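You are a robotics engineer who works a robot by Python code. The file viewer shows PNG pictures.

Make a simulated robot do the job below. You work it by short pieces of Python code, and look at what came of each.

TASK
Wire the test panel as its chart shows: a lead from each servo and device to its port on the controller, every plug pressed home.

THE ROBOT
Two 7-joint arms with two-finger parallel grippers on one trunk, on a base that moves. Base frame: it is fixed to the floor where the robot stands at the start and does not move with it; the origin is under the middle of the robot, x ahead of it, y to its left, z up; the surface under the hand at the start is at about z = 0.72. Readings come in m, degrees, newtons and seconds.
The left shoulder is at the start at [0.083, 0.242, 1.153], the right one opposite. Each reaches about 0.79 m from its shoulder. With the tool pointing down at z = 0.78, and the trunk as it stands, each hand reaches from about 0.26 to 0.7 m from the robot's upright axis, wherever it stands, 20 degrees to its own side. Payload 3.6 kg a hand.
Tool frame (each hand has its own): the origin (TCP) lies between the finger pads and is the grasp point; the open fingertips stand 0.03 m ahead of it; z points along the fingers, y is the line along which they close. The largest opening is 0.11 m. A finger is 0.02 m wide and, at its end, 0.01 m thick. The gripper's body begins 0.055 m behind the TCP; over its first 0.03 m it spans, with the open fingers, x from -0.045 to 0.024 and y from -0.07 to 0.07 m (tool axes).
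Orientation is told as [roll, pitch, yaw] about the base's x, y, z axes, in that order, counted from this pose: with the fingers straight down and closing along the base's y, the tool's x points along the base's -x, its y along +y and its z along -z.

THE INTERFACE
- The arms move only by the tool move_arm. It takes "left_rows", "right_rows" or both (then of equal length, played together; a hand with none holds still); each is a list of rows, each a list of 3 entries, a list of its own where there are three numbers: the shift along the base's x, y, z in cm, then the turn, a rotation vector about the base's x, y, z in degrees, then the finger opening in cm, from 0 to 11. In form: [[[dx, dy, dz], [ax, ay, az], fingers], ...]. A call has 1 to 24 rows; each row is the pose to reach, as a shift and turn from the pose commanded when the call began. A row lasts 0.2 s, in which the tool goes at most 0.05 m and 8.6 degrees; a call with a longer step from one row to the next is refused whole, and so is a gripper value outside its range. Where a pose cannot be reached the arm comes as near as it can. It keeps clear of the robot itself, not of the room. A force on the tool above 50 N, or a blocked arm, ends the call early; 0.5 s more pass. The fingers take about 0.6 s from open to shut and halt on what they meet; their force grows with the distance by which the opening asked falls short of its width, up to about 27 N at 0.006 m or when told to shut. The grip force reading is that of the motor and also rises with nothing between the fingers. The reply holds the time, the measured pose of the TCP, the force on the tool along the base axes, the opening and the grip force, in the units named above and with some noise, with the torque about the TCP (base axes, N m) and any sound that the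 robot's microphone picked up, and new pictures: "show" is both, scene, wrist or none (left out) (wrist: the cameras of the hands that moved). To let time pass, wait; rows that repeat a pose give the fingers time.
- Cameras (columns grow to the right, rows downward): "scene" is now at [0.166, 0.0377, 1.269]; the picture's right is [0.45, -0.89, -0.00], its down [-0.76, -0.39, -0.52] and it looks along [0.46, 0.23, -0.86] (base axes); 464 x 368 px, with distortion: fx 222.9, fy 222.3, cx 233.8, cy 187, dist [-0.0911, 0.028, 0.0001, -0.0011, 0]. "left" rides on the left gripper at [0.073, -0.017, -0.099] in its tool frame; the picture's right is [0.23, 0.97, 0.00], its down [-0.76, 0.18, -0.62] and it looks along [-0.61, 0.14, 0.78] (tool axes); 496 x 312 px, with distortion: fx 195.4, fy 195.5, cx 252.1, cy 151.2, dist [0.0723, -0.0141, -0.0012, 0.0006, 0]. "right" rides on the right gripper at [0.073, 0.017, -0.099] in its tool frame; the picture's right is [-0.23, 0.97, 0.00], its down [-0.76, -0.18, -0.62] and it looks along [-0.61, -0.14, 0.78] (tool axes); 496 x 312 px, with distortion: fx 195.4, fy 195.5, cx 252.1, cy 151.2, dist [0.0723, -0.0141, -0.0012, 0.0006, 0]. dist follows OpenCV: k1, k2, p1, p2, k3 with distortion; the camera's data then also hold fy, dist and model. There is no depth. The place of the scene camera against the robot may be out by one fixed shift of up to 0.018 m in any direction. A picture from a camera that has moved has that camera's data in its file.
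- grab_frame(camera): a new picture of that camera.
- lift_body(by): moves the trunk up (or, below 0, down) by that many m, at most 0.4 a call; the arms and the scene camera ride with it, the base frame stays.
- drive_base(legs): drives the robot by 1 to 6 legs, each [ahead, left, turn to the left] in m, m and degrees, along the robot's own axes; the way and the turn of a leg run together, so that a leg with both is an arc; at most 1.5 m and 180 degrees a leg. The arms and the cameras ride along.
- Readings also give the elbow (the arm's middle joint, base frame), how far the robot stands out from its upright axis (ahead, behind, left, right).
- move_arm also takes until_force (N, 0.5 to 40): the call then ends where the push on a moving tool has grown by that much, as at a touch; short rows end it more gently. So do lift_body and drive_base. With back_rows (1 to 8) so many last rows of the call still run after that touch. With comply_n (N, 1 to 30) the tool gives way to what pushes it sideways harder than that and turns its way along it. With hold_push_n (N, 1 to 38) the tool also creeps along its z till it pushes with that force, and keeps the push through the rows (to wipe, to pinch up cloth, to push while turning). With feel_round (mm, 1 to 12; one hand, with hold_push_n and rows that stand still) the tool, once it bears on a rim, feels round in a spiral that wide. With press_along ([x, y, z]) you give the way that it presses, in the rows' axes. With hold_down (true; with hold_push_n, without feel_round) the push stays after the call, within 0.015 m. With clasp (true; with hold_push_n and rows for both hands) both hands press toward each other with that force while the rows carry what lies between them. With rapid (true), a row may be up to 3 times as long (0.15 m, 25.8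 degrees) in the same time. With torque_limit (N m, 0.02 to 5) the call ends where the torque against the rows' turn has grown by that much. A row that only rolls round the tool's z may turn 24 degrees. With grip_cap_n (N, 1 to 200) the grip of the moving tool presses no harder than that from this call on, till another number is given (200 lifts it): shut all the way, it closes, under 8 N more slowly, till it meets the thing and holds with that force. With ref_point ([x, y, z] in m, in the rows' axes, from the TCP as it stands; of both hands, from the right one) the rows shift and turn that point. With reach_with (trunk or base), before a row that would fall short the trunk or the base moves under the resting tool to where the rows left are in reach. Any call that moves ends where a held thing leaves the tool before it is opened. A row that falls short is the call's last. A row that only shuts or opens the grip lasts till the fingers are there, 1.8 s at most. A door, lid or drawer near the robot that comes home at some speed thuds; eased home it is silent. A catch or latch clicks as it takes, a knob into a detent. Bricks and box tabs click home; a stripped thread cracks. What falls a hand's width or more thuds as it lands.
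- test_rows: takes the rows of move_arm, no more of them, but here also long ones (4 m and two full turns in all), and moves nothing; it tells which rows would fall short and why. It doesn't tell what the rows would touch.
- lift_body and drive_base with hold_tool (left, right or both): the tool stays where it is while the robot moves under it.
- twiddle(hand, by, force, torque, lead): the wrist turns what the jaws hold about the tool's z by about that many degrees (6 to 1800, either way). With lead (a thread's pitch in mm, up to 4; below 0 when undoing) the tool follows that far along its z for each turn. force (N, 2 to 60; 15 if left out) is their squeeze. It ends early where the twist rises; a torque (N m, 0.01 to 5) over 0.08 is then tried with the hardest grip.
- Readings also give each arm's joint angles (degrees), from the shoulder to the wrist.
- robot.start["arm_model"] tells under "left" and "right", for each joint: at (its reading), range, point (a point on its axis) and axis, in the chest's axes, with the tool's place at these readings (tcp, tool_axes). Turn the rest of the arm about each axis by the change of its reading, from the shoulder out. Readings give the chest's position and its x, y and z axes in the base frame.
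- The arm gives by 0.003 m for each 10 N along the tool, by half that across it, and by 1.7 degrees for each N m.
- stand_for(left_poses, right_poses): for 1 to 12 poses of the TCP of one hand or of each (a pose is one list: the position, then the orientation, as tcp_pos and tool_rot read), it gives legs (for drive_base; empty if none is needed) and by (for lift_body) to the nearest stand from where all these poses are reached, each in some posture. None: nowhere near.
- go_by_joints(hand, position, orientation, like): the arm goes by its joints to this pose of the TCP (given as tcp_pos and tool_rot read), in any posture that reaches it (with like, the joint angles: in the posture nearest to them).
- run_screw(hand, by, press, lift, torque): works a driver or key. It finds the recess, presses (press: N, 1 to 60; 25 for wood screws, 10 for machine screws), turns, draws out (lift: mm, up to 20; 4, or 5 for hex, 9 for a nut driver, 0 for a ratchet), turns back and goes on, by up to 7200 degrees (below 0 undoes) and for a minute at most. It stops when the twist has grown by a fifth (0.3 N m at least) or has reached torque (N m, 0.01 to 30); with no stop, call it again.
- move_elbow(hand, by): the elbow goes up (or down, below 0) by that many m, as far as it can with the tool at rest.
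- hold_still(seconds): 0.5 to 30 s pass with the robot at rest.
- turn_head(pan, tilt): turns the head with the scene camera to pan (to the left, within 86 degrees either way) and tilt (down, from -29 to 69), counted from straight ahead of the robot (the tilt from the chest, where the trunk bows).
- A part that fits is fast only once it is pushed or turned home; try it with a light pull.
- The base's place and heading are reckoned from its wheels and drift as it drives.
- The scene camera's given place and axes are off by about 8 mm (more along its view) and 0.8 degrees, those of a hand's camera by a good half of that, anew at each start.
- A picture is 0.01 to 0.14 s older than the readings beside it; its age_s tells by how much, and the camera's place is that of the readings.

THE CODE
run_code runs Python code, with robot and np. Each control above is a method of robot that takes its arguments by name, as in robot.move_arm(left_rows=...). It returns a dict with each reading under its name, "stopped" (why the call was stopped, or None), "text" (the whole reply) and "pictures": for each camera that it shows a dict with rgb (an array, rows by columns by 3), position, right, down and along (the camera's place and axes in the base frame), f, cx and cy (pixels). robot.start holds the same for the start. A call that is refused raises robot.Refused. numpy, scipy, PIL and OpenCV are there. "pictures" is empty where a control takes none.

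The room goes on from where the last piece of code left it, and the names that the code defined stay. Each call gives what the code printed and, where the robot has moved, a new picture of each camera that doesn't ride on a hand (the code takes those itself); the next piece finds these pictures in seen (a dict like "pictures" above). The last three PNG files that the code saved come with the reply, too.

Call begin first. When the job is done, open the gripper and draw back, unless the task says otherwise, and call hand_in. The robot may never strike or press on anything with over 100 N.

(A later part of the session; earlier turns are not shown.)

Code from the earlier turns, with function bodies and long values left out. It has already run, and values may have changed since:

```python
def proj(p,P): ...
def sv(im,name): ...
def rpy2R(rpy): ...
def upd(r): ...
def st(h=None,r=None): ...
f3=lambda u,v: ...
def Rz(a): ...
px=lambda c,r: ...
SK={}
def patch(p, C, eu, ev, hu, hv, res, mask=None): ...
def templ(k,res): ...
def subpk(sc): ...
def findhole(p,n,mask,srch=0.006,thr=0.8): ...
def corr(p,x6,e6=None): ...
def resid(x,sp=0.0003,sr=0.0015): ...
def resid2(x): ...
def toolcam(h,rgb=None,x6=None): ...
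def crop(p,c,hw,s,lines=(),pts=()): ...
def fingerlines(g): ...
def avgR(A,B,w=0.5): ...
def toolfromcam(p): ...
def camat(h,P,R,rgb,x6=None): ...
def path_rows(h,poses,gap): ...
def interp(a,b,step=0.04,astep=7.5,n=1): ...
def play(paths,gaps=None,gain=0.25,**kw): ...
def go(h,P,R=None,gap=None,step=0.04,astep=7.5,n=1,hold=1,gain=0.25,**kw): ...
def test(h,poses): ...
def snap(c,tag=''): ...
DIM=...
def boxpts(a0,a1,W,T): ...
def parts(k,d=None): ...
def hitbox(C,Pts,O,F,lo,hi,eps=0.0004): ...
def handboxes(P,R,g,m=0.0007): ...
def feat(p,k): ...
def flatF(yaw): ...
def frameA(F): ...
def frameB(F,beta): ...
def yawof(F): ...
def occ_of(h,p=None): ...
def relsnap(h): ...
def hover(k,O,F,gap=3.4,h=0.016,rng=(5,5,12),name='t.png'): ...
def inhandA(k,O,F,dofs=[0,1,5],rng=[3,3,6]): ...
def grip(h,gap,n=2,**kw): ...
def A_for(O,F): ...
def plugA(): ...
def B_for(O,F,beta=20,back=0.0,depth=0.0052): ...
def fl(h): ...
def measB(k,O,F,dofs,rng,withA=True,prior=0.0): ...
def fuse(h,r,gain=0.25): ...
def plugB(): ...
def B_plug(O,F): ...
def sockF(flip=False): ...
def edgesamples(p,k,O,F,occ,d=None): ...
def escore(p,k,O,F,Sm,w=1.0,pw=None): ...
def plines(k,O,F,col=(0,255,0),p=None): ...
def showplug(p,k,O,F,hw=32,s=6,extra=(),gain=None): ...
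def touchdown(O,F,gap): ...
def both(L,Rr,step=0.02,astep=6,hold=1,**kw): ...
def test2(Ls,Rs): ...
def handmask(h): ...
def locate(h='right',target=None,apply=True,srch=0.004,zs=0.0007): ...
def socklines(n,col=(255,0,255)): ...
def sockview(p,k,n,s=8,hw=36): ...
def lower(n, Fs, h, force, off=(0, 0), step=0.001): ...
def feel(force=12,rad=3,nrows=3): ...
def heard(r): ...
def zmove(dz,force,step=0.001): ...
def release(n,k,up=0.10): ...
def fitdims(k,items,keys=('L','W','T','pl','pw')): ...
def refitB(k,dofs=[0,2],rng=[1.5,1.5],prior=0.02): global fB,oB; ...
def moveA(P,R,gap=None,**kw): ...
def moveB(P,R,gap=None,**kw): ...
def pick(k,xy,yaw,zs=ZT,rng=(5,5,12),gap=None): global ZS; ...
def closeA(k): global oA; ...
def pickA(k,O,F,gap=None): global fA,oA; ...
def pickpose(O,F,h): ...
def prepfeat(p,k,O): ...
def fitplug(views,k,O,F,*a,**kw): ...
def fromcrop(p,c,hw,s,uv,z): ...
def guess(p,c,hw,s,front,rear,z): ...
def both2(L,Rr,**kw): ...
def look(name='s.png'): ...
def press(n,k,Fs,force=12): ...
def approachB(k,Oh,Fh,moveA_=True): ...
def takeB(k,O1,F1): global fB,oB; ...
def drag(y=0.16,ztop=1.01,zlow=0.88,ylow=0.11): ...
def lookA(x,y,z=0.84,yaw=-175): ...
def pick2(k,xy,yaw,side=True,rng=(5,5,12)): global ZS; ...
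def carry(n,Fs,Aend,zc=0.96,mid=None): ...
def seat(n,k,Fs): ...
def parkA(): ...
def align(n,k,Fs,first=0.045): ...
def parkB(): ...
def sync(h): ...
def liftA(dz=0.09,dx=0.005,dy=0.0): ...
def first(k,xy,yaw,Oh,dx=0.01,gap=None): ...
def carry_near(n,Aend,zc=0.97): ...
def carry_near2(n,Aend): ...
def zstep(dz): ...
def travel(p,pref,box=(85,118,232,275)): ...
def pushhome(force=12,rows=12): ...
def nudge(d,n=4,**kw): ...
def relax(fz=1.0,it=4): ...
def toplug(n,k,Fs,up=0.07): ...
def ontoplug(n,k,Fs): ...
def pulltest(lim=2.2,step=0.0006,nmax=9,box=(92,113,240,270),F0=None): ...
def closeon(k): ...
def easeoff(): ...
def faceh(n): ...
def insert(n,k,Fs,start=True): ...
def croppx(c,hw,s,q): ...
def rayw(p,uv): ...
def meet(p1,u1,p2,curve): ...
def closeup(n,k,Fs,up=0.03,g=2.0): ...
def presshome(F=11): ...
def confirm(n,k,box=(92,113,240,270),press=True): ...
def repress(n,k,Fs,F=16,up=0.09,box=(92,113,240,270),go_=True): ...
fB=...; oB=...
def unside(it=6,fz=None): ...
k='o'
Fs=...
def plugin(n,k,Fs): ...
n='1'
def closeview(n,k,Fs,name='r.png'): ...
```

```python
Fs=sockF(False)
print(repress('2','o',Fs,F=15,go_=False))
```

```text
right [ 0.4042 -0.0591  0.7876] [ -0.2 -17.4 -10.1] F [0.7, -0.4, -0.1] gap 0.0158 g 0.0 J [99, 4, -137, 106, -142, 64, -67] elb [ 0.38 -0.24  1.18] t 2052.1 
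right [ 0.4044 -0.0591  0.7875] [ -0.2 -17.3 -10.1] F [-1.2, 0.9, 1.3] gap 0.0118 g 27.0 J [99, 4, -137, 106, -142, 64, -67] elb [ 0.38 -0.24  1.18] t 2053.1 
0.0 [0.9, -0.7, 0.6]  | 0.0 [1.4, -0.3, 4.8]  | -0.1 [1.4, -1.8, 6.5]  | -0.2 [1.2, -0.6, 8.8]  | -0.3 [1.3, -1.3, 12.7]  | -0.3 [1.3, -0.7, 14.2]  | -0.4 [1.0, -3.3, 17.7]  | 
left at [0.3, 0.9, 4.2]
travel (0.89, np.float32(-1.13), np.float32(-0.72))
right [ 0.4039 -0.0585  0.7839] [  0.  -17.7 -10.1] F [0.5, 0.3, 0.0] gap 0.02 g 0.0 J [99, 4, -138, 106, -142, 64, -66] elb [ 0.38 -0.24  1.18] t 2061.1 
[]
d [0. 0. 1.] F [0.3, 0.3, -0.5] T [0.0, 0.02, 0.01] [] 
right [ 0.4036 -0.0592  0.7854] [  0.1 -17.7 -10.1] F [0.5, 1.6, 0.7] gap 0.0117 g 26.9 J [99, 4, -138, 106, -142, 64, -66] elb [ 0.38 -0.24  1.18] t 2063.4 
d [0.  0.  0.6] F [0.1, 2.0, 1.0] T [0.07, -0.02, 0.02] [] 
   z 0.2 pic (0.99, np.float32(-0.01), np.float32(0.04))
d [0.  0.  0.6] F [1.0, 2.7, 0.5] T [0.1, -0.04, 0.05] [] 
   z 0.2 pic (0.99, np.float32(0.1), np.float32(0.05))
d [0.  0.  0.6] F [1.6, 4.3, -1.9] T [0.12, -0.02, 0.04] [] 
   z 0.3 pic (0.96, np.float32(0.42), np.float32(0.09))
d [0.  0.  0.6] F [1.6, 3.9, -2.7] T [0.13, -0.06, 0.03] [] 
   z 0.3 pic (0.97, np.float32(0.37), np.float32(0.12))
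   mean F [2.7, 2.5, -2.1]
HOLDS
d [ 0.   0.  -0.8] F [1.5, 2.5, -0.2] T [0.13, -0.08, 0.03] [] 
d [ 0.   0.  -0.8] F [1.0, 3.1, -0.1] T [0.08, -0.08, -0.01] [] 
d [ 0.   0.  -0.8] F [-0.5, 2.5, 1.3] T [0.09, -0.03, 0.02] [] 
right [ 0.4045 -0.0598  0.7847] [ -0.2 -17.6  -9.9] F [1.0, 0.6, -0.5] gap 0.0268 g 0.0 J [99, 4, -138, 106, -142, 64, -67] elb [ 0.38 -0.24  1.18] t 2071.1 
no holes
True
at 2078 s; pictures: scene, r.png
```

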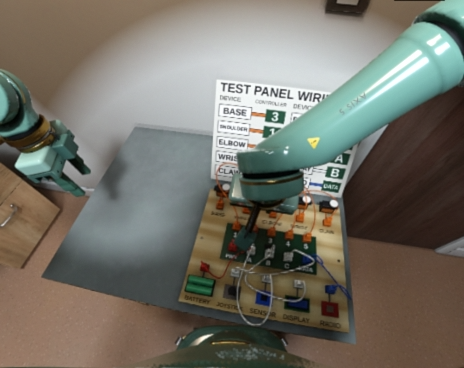

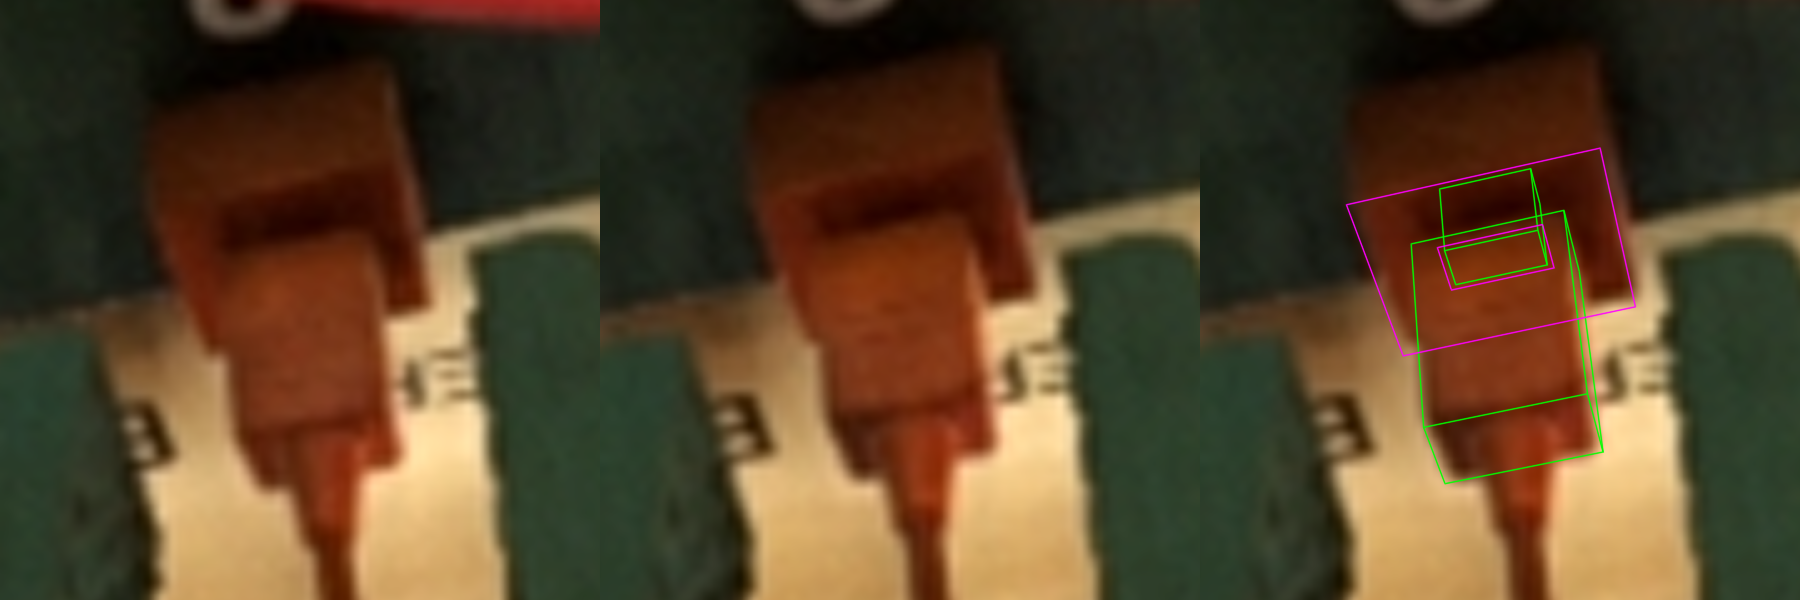

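```python
P,R=B_plug(SK['WRIST'],Fs); g=DIM['o']['W']*100+1.4
moveB(P-R[:,2]*0.035+[0,0,0.09],R,gap=g,step=0.02,hold=2)
p=snap('right'); sv(crop(p,(252,130),(150,120),4),'t.png'); st('right'); print(SK['WRIST'],SK['CLAW'],SK['4'])
```

```text
right [ 0.4328 -0.1909  0.9039] [ -0.2 -17.6  -9.9] F [0.6, 0.0, -1.3] gap 0.0268 g 0.1 J [114, 37, -133, 125, -138, 69, -93] elb [ 0.33 -0.41  1.25] t 2080.3 
[ 0.4502527  -0.19515931  0.74446925] [ 0.43678786 -0.27222421  0.74443236] [ 0.39622583 -0.15525489  0.7492803 ]
at 2080 s; pictures: scene, t.png
```

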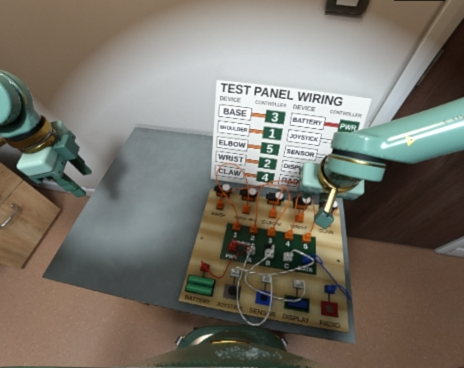

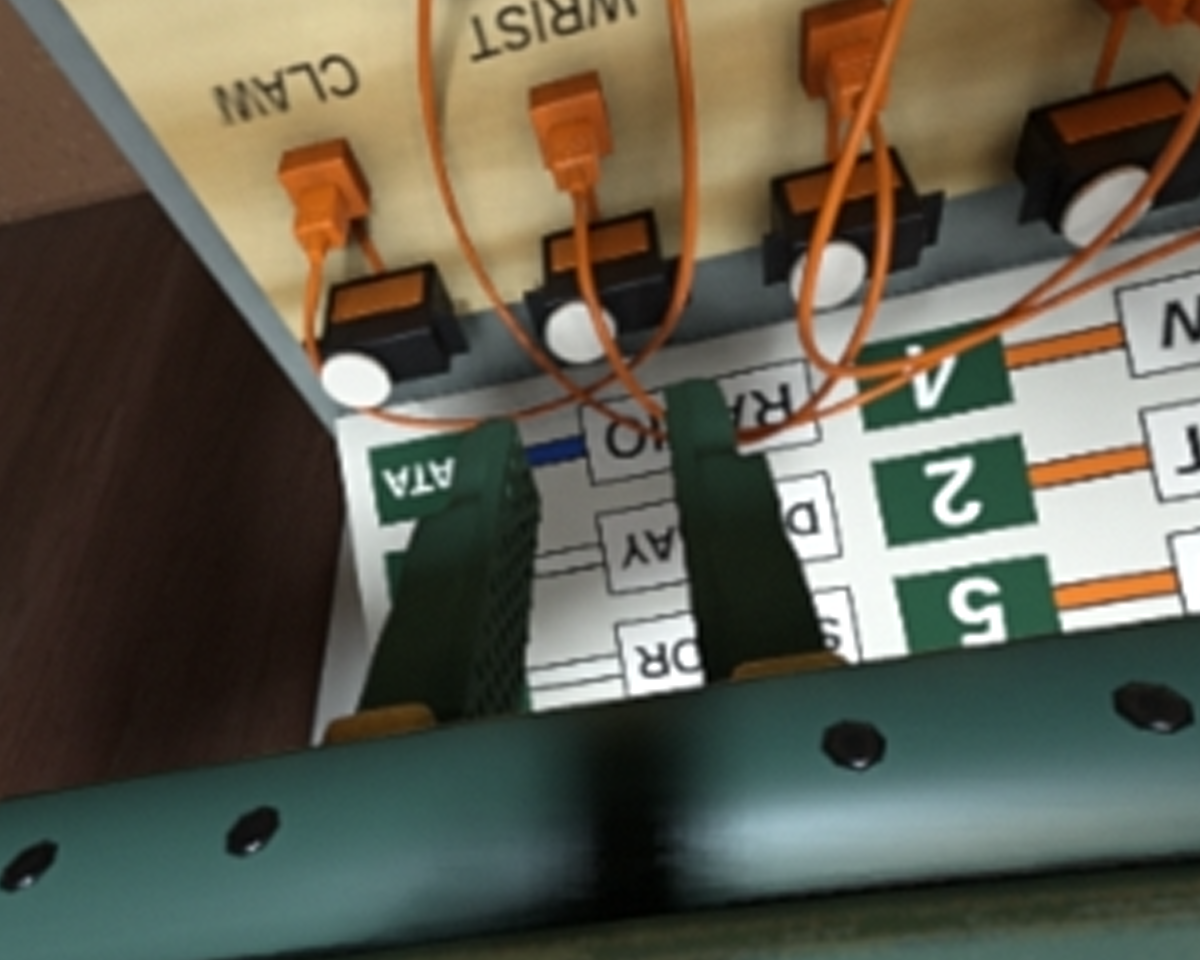

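```python
P,R=B_plug(SK['WRIST'],Fs)
go('right',P-R[:,2]*0.035+[0,0,0.045],R,step=0.01,hold=2,until_force=3); p1=snap('right'); st('right')
go('right',P-R[:,2]*0.035,R,step=0.01,hold=2,until_force=3); p2=snap('right'); st('right')
sv(np.hstack([crop(p1,(252,120),(110,110),4),crop(p2,(252,120),(110,110),4)]),'t.png')
```

```text
right [ 0.4315 -0.1919  0.8592] [ -0.2 -17.6  -9.9] F [0.5, -1.0, 0.0] gap 0.0268 g 0.0 J [107, 35, -134, 121, -144, 67, -89] elb [ 0.33 -0.4   1.22] t 2082.6 
right [ 0.4291 -0.1906  0.8143] [ -0.2 -17.6  -9.9] F [-1.3, 0.4, 0.1] gap 0.0268 g 0.1 J [100, 33, -135, 116, -149, 65, -86] elb [ 0.34 -0.4   1.19] t 2085.0
at 2085 s; pictures: scene, t.png
```

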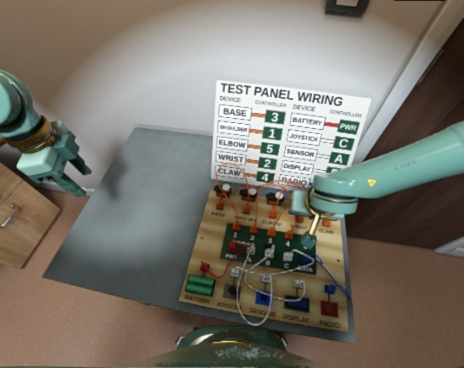

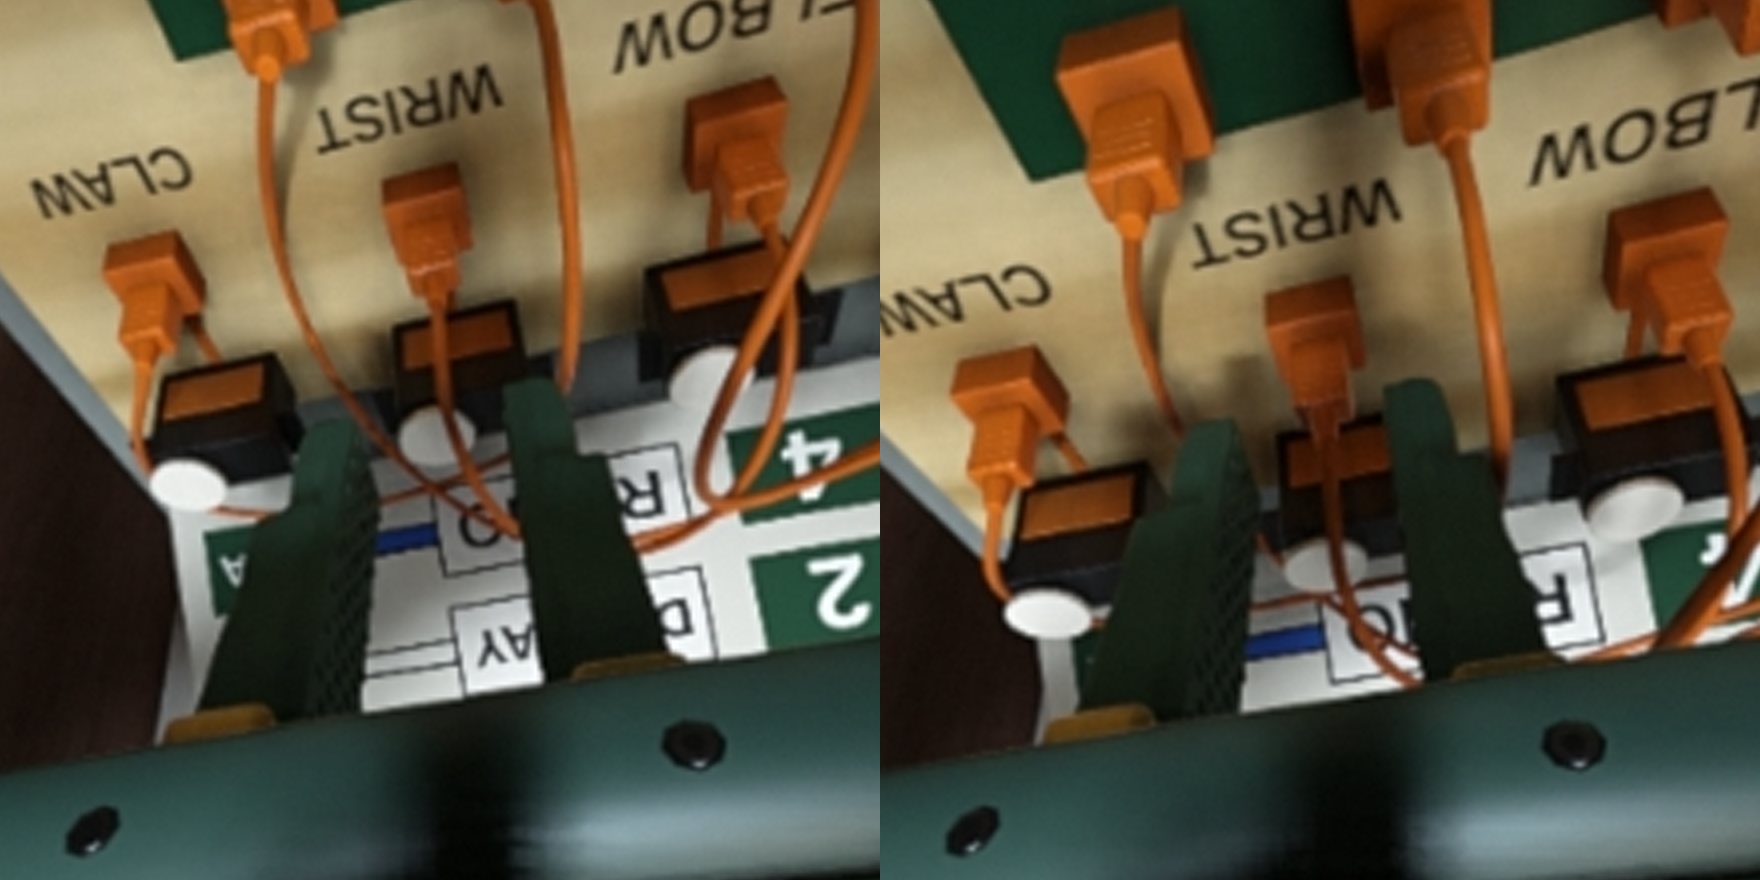

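```python
p=closeview('WRIST','o',Fs)
```

```text
right [ 0.4384 -0.1913  0.7926] [ -0.2 -17.6  -9.9] F [0.2, -0.5, 0.3] gap 0.0268 g 0.1 J [97, 32, -135, 111, -150, 62, -86] elb [ 0.35 -0.39  1.17] t 2086.5
at 2087 s; pictures: scene, r.png
```

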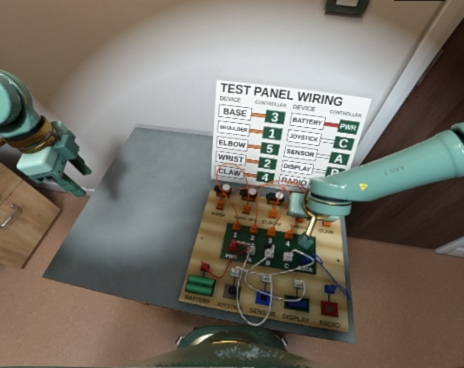

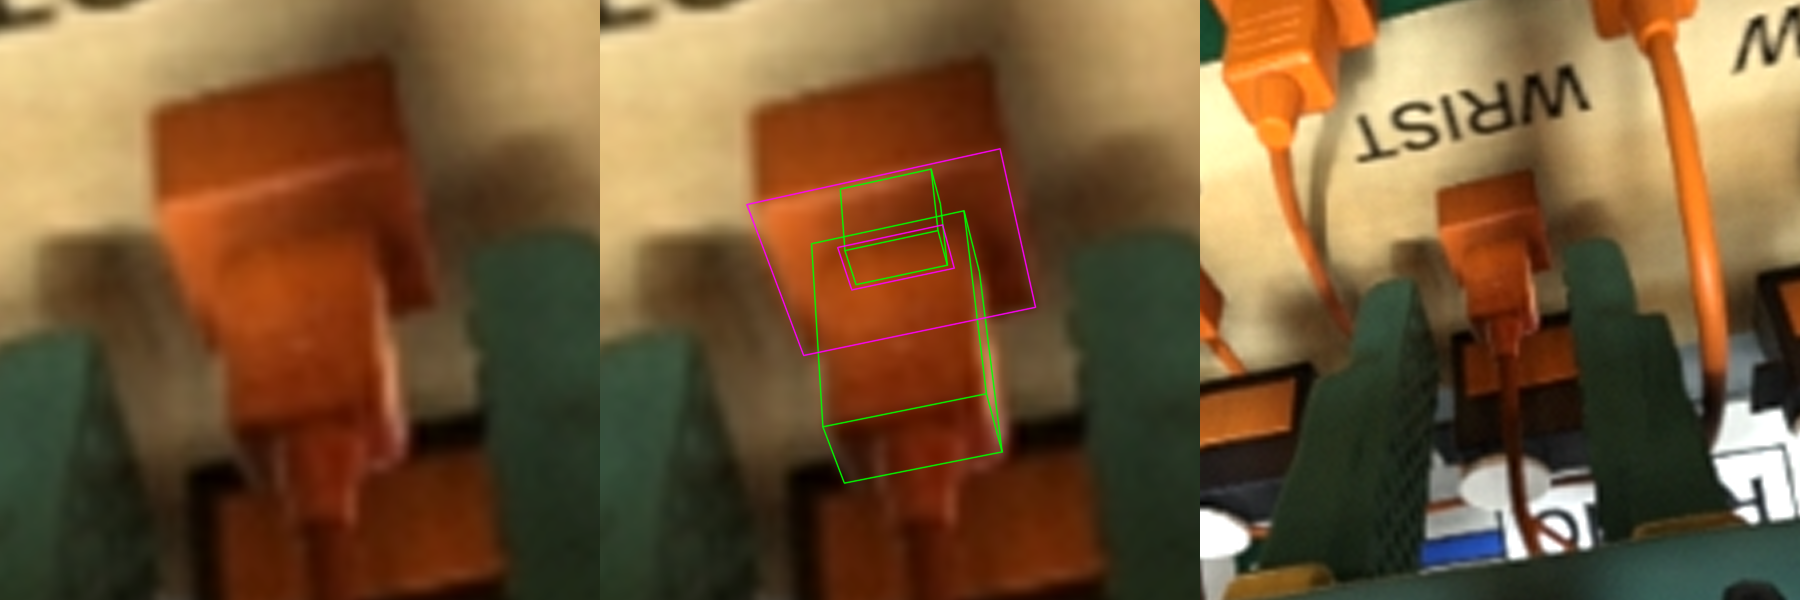

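```python
print(repress('WRIST','o',Fs,F=15,go_=False))
```

```text
right [ 0.4402 -0.1918  0.7806] [ -0.1 -17.6  -9.5] F [-0.3, -0.2, 0.1] gap 0.0159 g 0.1 J [95, 32, -135, 109, -150, 61, -86] elb [ 0.34 -0.39  1.16] t 2089.3 
right [ 0.4406 -0.1918  0.7805] [ -0.1 -17.6  -9.5] F [-0.3, -1.5, 0.6] gap 0.0119 g 27.0 J [95, 32, -135, 109, -150, 61, -86] elb [ 0.35 -0.39  1.16] t 2090.3 
0.0 [-0.2, -0.6, 1.0]  | 0.0 [-0.7, -2.1, 3.2]  | -0.2 [-1.4, -1.0, 6.7]  | -0.3 [-1.1, -0.6, 8.7]  | -0.3 [-1.5, -0.3, 12.0]  | -0.4 [-1.3, -1.0, 13.4]  | -0.4 [-2.3, -1.4, 15.1]  | 
left at [-0.9, 1.8, 2.1]
travel (0.99, np.float32(-0.28), np.float32(-0.35))
right [ 0.4408 -0.1956  0.7799] [  0.1 -17.6  -9.5] F [0.3, -0.2, 0.4] gap 0.0198 g 0.1 J [94, 33, -134, 109, -151, 62, -87] elb [ 0.34 -0.39  1.16] t 2098.7 
[]
d [0. 0. 1.] F [0.0, -0.3, 0.4] T [-0.03, -0.03, 0.04] [] 
right [ 0.4411 -0.1935  0.7805] [  0.2 -17.5  -9.5] F [-0.1, 3.8, 0.4] gap 0.0124 g 27.1 J [95, 33, -133, 110, -151, 62, -87] elb [ 0.34 -0.39  1.16] t 2100.6 
d [0.  0.  0.6] F [0.9, 2.3, 1.0] T [0.1, -0.03, 0.01] [] 
   z 0.1 pic (1.0, np.float32(0.02), np.float32(0.05))
d [0.  0.  0.6] F [0.9, 2.3, -2.0] T [0.09, 0.0, 0.05] [] 
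   z 0.1 pic (1.0, np.float32(0.01), np.float32(0.09))
d [0.  0.  0.6] F [1.6, 2.3, -2.1] T [0.11, -0.04, -0.01] [] 
   z 0.1 pic (1.0, np.float32(0.02), np.float32(0.06))
d [0.  0.  0.6] F [-0.4, 3.0, -4.5] T [0.1, 0.04, 0.03] [] 
   z 0.2 pic (1.0, np.float32(0.08), np.float32(0.06))
   mean F [0.3, 3.7, -3.3]
HOLDS
d [ 0.   0.  -0.8] F [-0.4, 3.3, -3.4] T [0.11, 0.02, 0.01] [] 
d [ 0.   0.  -0.8] F [0.7, 2.6, -0.9] T [0.11, -0.04, -0.01] [] 
d [ 0.   0.  -0.8] F [1.7, 2.8, 0.8] T [0.12, -0.07, 0.0] [] 
d [ 0.   0.  -0.8] F [1.4, 1.6, 4.0] T [0.08, -0.05, 0.02] [] 
right [ 0.4406 -0.1944  0.7794] [  0.2 -17.7  -9.5] F [0.7, 0.8, -0.4] gap 0.0268 g 0.0 J [94, 33, -134, 110, -151, 62, -87] elb [ 0.34 -0.39  1.16] t 2109.2 
no holes
True
at 2116 s; pictures: scene, r.png
```

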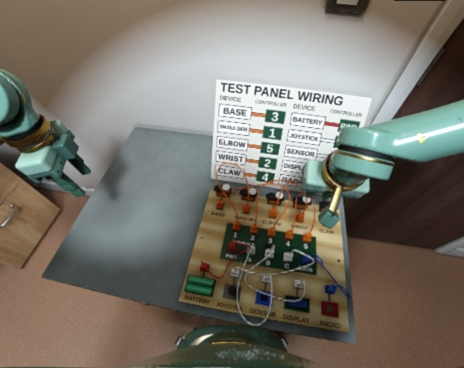

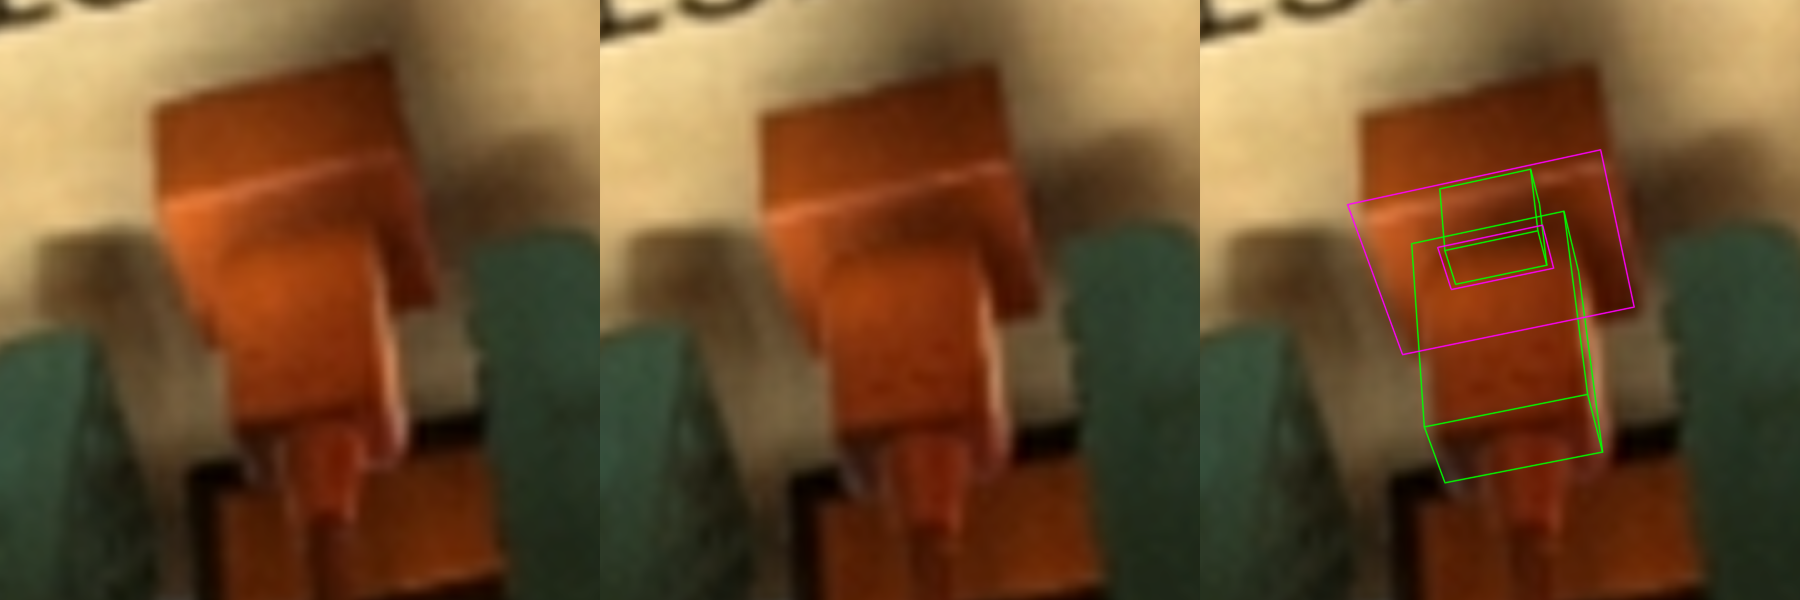

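```python
P,R=B_plug(SK['CLAW'],Fs)
moveB(P-R[:,2]*0.035+[0,0,0.09],R,gap=g,step=0.02,hold=0)
go('right',P-R[:,2]*0.035,R,step=0.01,hold=2,until_force=3); st('right')
p=closeview('CLAW','o',Fs)
```

```text
right [ 0.4171 -0.2678  0.8134] [ -0.3 -17.7  -9.7] F [-0.4, 0.1, 0.0] gap 0.0268 g 0.1 J [97, 52, -130, 120, -154, 66, -100] elb [ 0.28 -0.47  1.17] t 2121.2 
right [ 0.4261 -0.2713  0.7899] [ -0.3 -17.7  -9.7] F [0.0, 0.3, 0.0] gap 0.0268 g 0.0 J [94, 51, -130, 116, -155, 63, -99] elb [ 0.28 -0.47  1.15] t 2122.7
at 2123 s; pictures: scene, r.png
```

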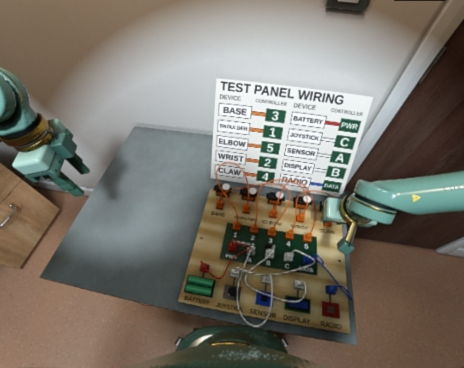

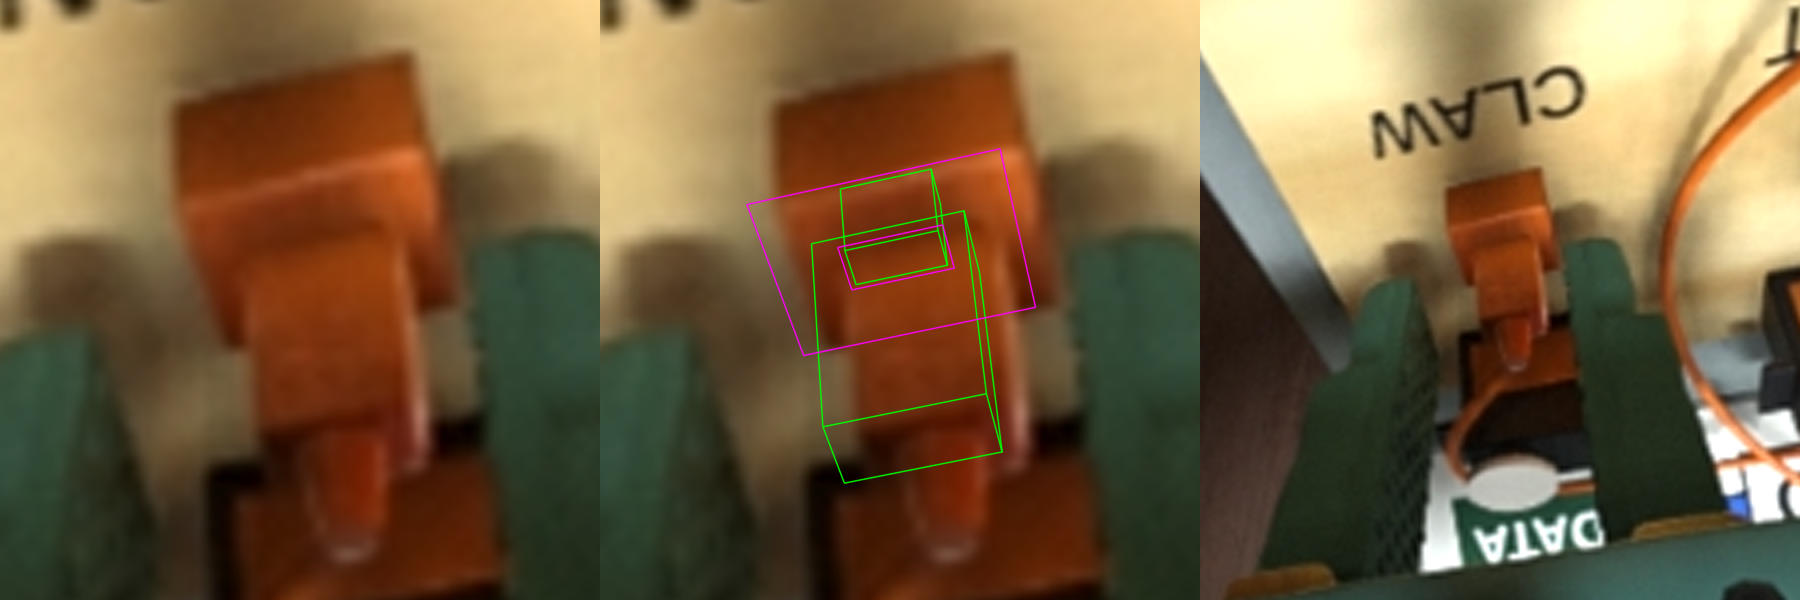

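```python
P,R=B_plug(SK['CLAW'],Fs)
SK['CLAW']=SK['CLAW']+np.array([R[0,1],R[1,1],0])*0.0016
print(repress('CLAW','o',Fs,F=15,go_=False))
```

```text
right [ 0.4282 -0.2697  0.7814] [ -0.3 -17.7  -9.7] F [-0.7, 1.3, 0.3] gap 0.0159 g 0.1 J [92, 50, -130, 114, -155, 62, -99] elb [ 0.28 -0.47  1.15] t 2125.5 
right [ 0.428  -0.2698  0.7813] [ -0.3 -17.8  -9.8] F [2.2, -0.1, 1.5] gap 0.0119 g 27.5 J [92, 50, -130, 114, -155, 62, -99] elb [ 0.28 -0.47  1.15] t 2126.5 
0.0 [0.1, -0.7, 4.7]  | -0.1 [-1.4, -1.3, 6.7]  | -0.1 [-0.2, -1.7, 9.5]  | -0.2 [-0.5, -0.6, 11.4]  | -0.2 [0.0, -0.1, 12.9]  | -0.2 [-1.8, -1.2, 16.2]  | 
left at [-0.4, 1.4, 3.1]
travel (1.0, np.float32(-0.2), np.float32(-0.02))
right [ 0.4287 -0.2693  0.7808] [ -0.1 -17.7  -9.8] F [-0.1, 0.4, -0.9] gap 0.0197 g 0.0 J [92, 50, -129, 114, -155, 62, -99] elb [ 0.29 -0.47  1.15] t 2134.9 
[]
d [0. 0. 1.] F [0.7, 0.5, -0.6] T [0.0, 0.02, -0.02] [] 
right [ 0.4276 -0.2706  0.7809] [ -0.1 -17.   -9.8] F [-1.7, 1.7, 0.8] gap 0.0119 g 26.8 J [92, 50, -129, 114, -154, 62, -100] elb [ 0.28 -0.46  1.15] t 2136.8 
d [0.  0.  0.6] F [-2.0, 1.4, 0.2] T [0.05, 0.02, 0.01] [] 
   z 0.1 pic (1.0, np.float32(-0.0), np.float32(-0.02))
d [0.  0.  0.6] F [-0.5, -0.2, -2.4] T [0.05, 0.03, 0.03] [] 
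   z 0.5 pic (1.0, np.float32(-0.01), np.float32(-0.01))
d [0.  0.  0.6] F [-2.4, 0.5, -4.5] T [0.03, 0.1, 0.03] [] 
   z 0.6 pic (1.0, np.float32(0.02), np.float32(-0.02))
   mean F [-1.8, -0.4, -5.2]
HOLDS
d [ 0.   0.  -0.8] F [-1.7, 0.6, -0.3] T [0.03, 0.08, -0.01] [] 
d [ 0.   0.  -0.8] F [-2.4, 0.1, 0.5] T [0.02, 0.06, 0.0] [] 
d [ 0.   0.  -0.8] F [-1.5, 0.7, 1.1] T [0.02, 0.05, 0.0] [] 
right [ 0.4286 -0.2702  0.7811] [ -0.2 -17.6  -9.9] F [0.2, -0.9, 0.1] gap 0.0269 g 0.0 J [92, 50, -129, 114, -155, 62, -99] elb [ 0.29 -0.46  1.15] t 2143.6 
no holes
True
at 2150 s; pictures: scene, r.png
```

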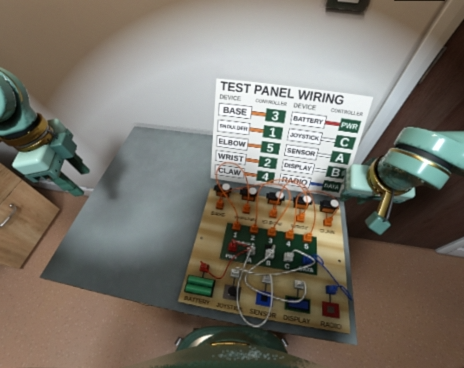

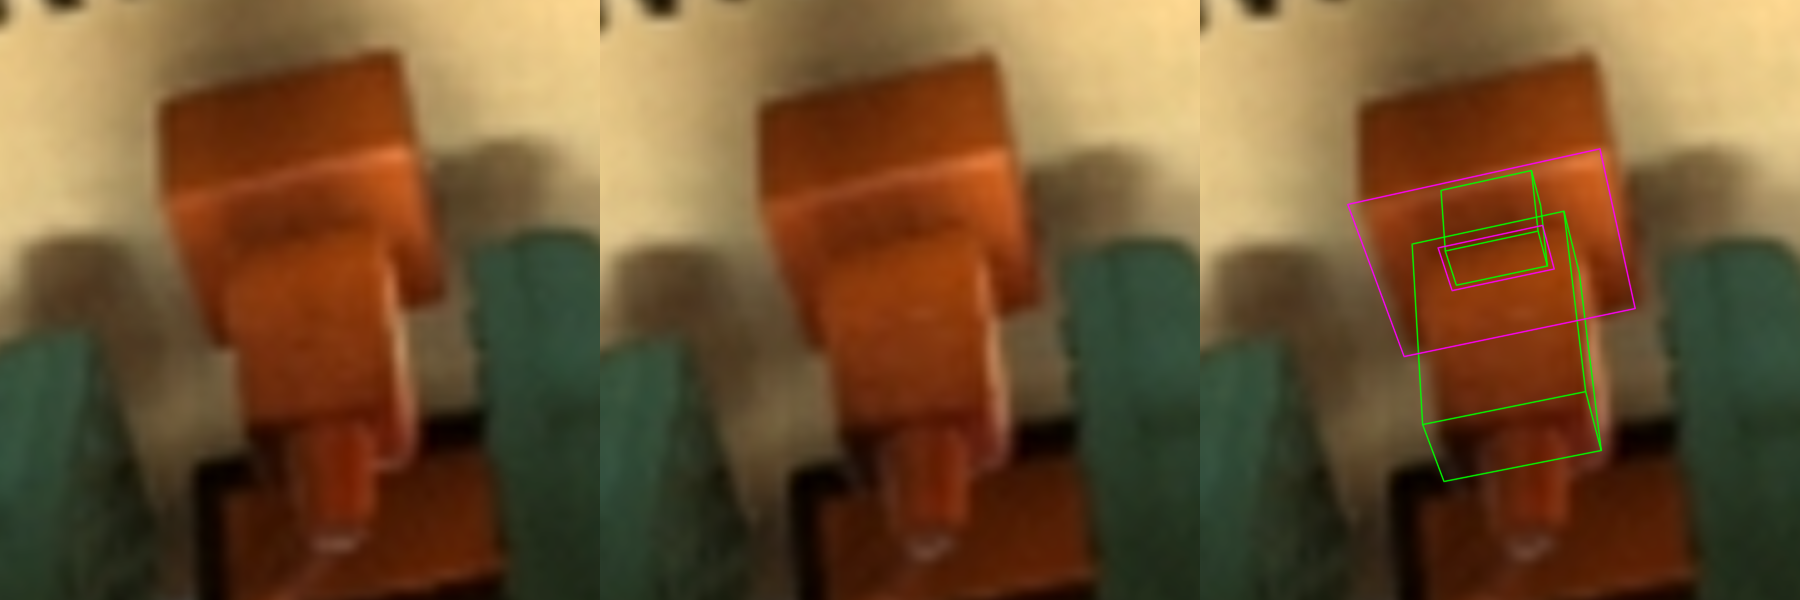

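```python
P,R=B_plug(SK['3'],Fs)
moveB([0.44,-0.20,0.95],R,gap=3.2,step=0.03,hold=0)
moveB([0.44,-0.11,0.95],R,gap=3.2,step=0.03,hold=3); upd(robot.hold_still(seconds=0.6))
p=snap('right'); sv(np.rot90(crop(p,(248,110),(200,110),4),2),'t.png'); st('right')
parkB(); st('right'); st('left'); ps=look()
```

```text
right [ 0.4395 -0.1092  0.9481] [ -0.2 -17.6  -9.9] F [0.0, 0.4, -0.1] gap 0.0319 g 0.1 J [111, 28, -116, 121, -133, 85, -98] elb [ 0.36 -0.37  1.24] t 2153.3 
right [ 0.4176 -0.3226  0.959 ] [  0.   10.2 -69.9] F [-0.2, -0.5, -0.1] gap 0.0319 g 0.0 J [110, 70, -111, 114, -108, 89, -95] elb [ 0.2  -0.52  1.2 ] t 2155.7 
left [0.4394 0.3321 0.9507] [  0.   -4.8 -80.1] F [0.3, -0.1, -0.3] gap 0.0497 g 0.0 J [90, 69, -89, 112, 117, -97, -8] elb [0.21 0.52 1.17] t 2155.7
at 2156 s; pictures: scene, t.png, s.png
```

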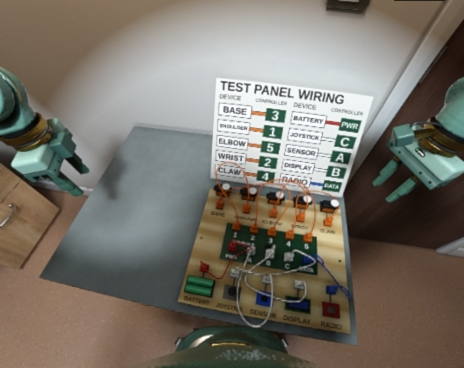

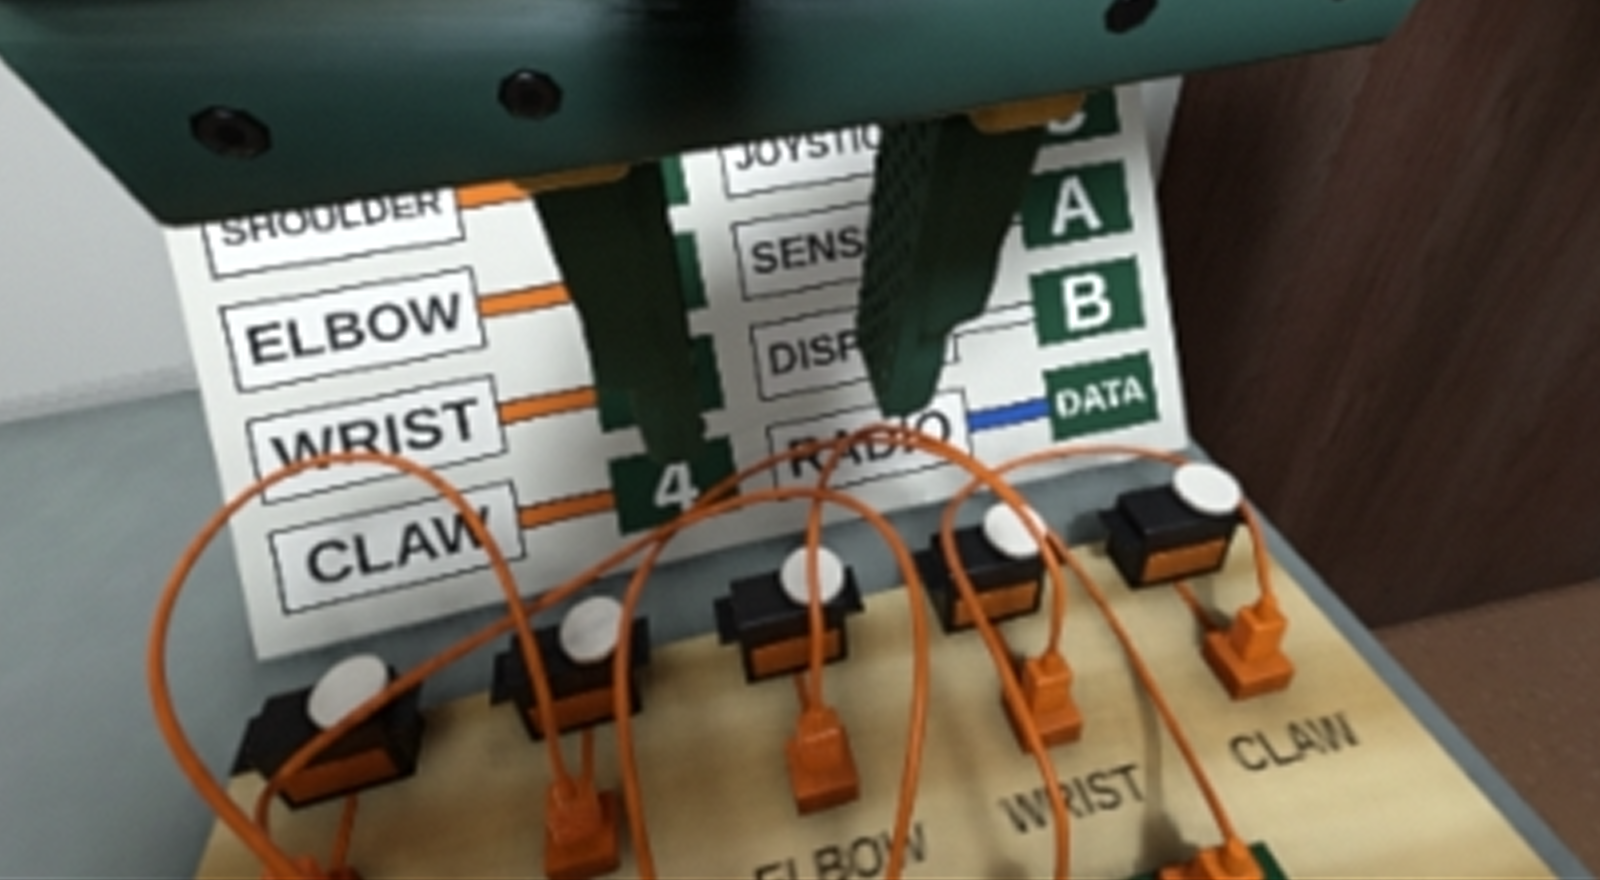

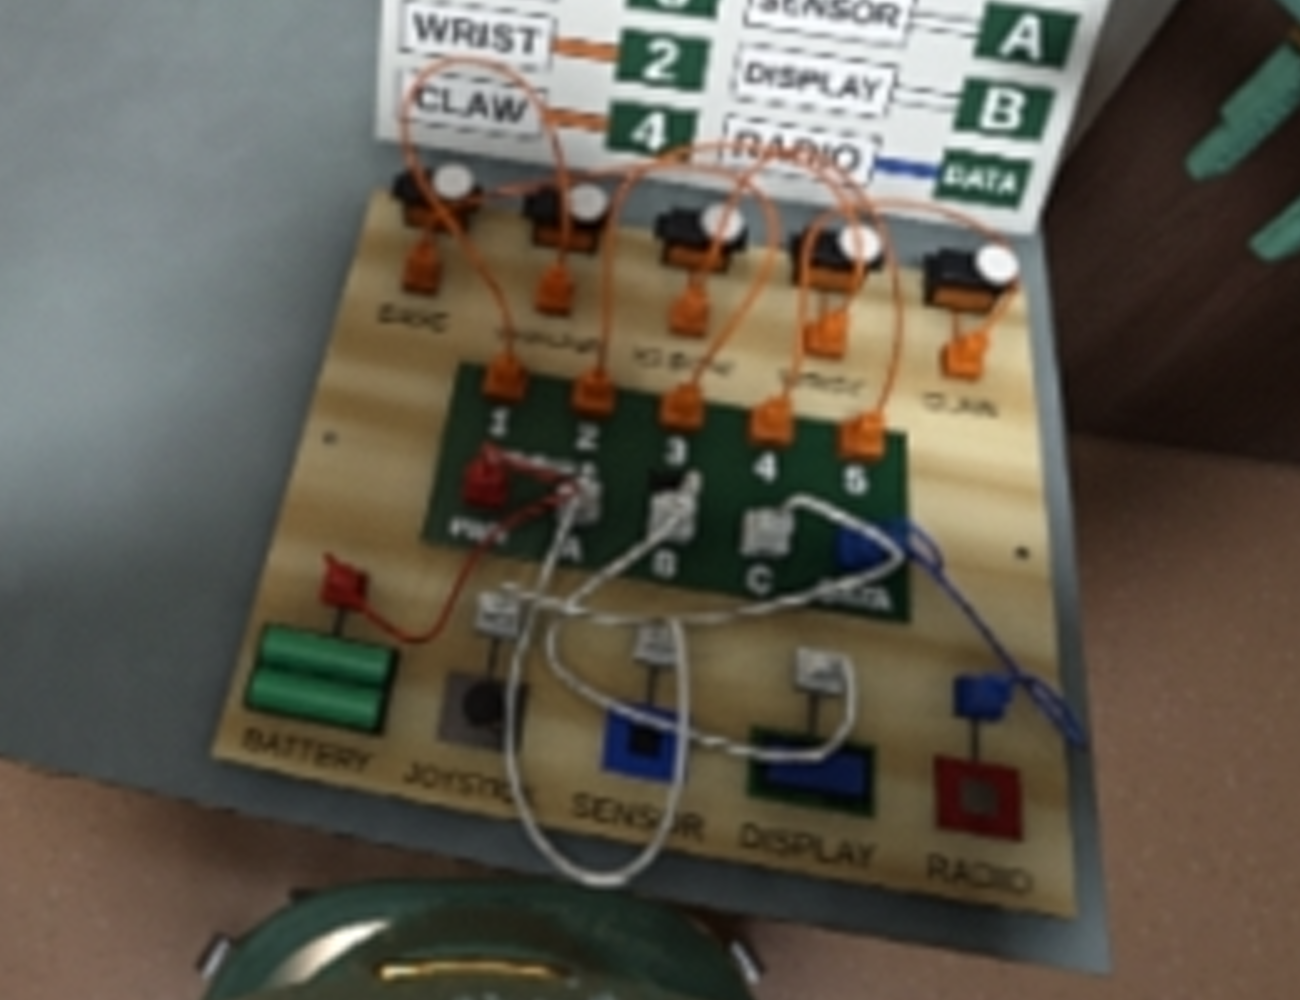

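```python
Rv=rpy2R([0,10,-70])
ims=[]
for pos in ([0.33,-0.17,0.95],[0.36,-0.05,0.95]):
    moveB(pos,Rv,gap=3.2); upd(robot.hold_still(seconds=0.6))
    p=snap('right'); st('right'); ims.append(crop(p,(248,110),(220,110),4))
sv(ims[0],'t.png'); sv(ims[1],'r.png')
```

```text
right [ 0.3308 -0.1699  0.9505] [  0.1   9.8 -70. ] F [-0.2, 0.1, -0.5] gap 0.0319 g 0.1 J [102, 54, -106, 136, -118, 84, -52] elb [ 0.28 -0.48  1.2 ] t 2157.8 
right [ 0.3598 -0.0485  0.9515] [  0.1   9.8 -69.9] F [0.5, -0.1, 0.2] gap 0.0319 g 0.0 J [99, 28, -102, 121, -116, 84, -41] elb [ 0.36 -0.36  1.19] t 2159.8
at 2160 s; pictures: scene, t.png, r.png
```

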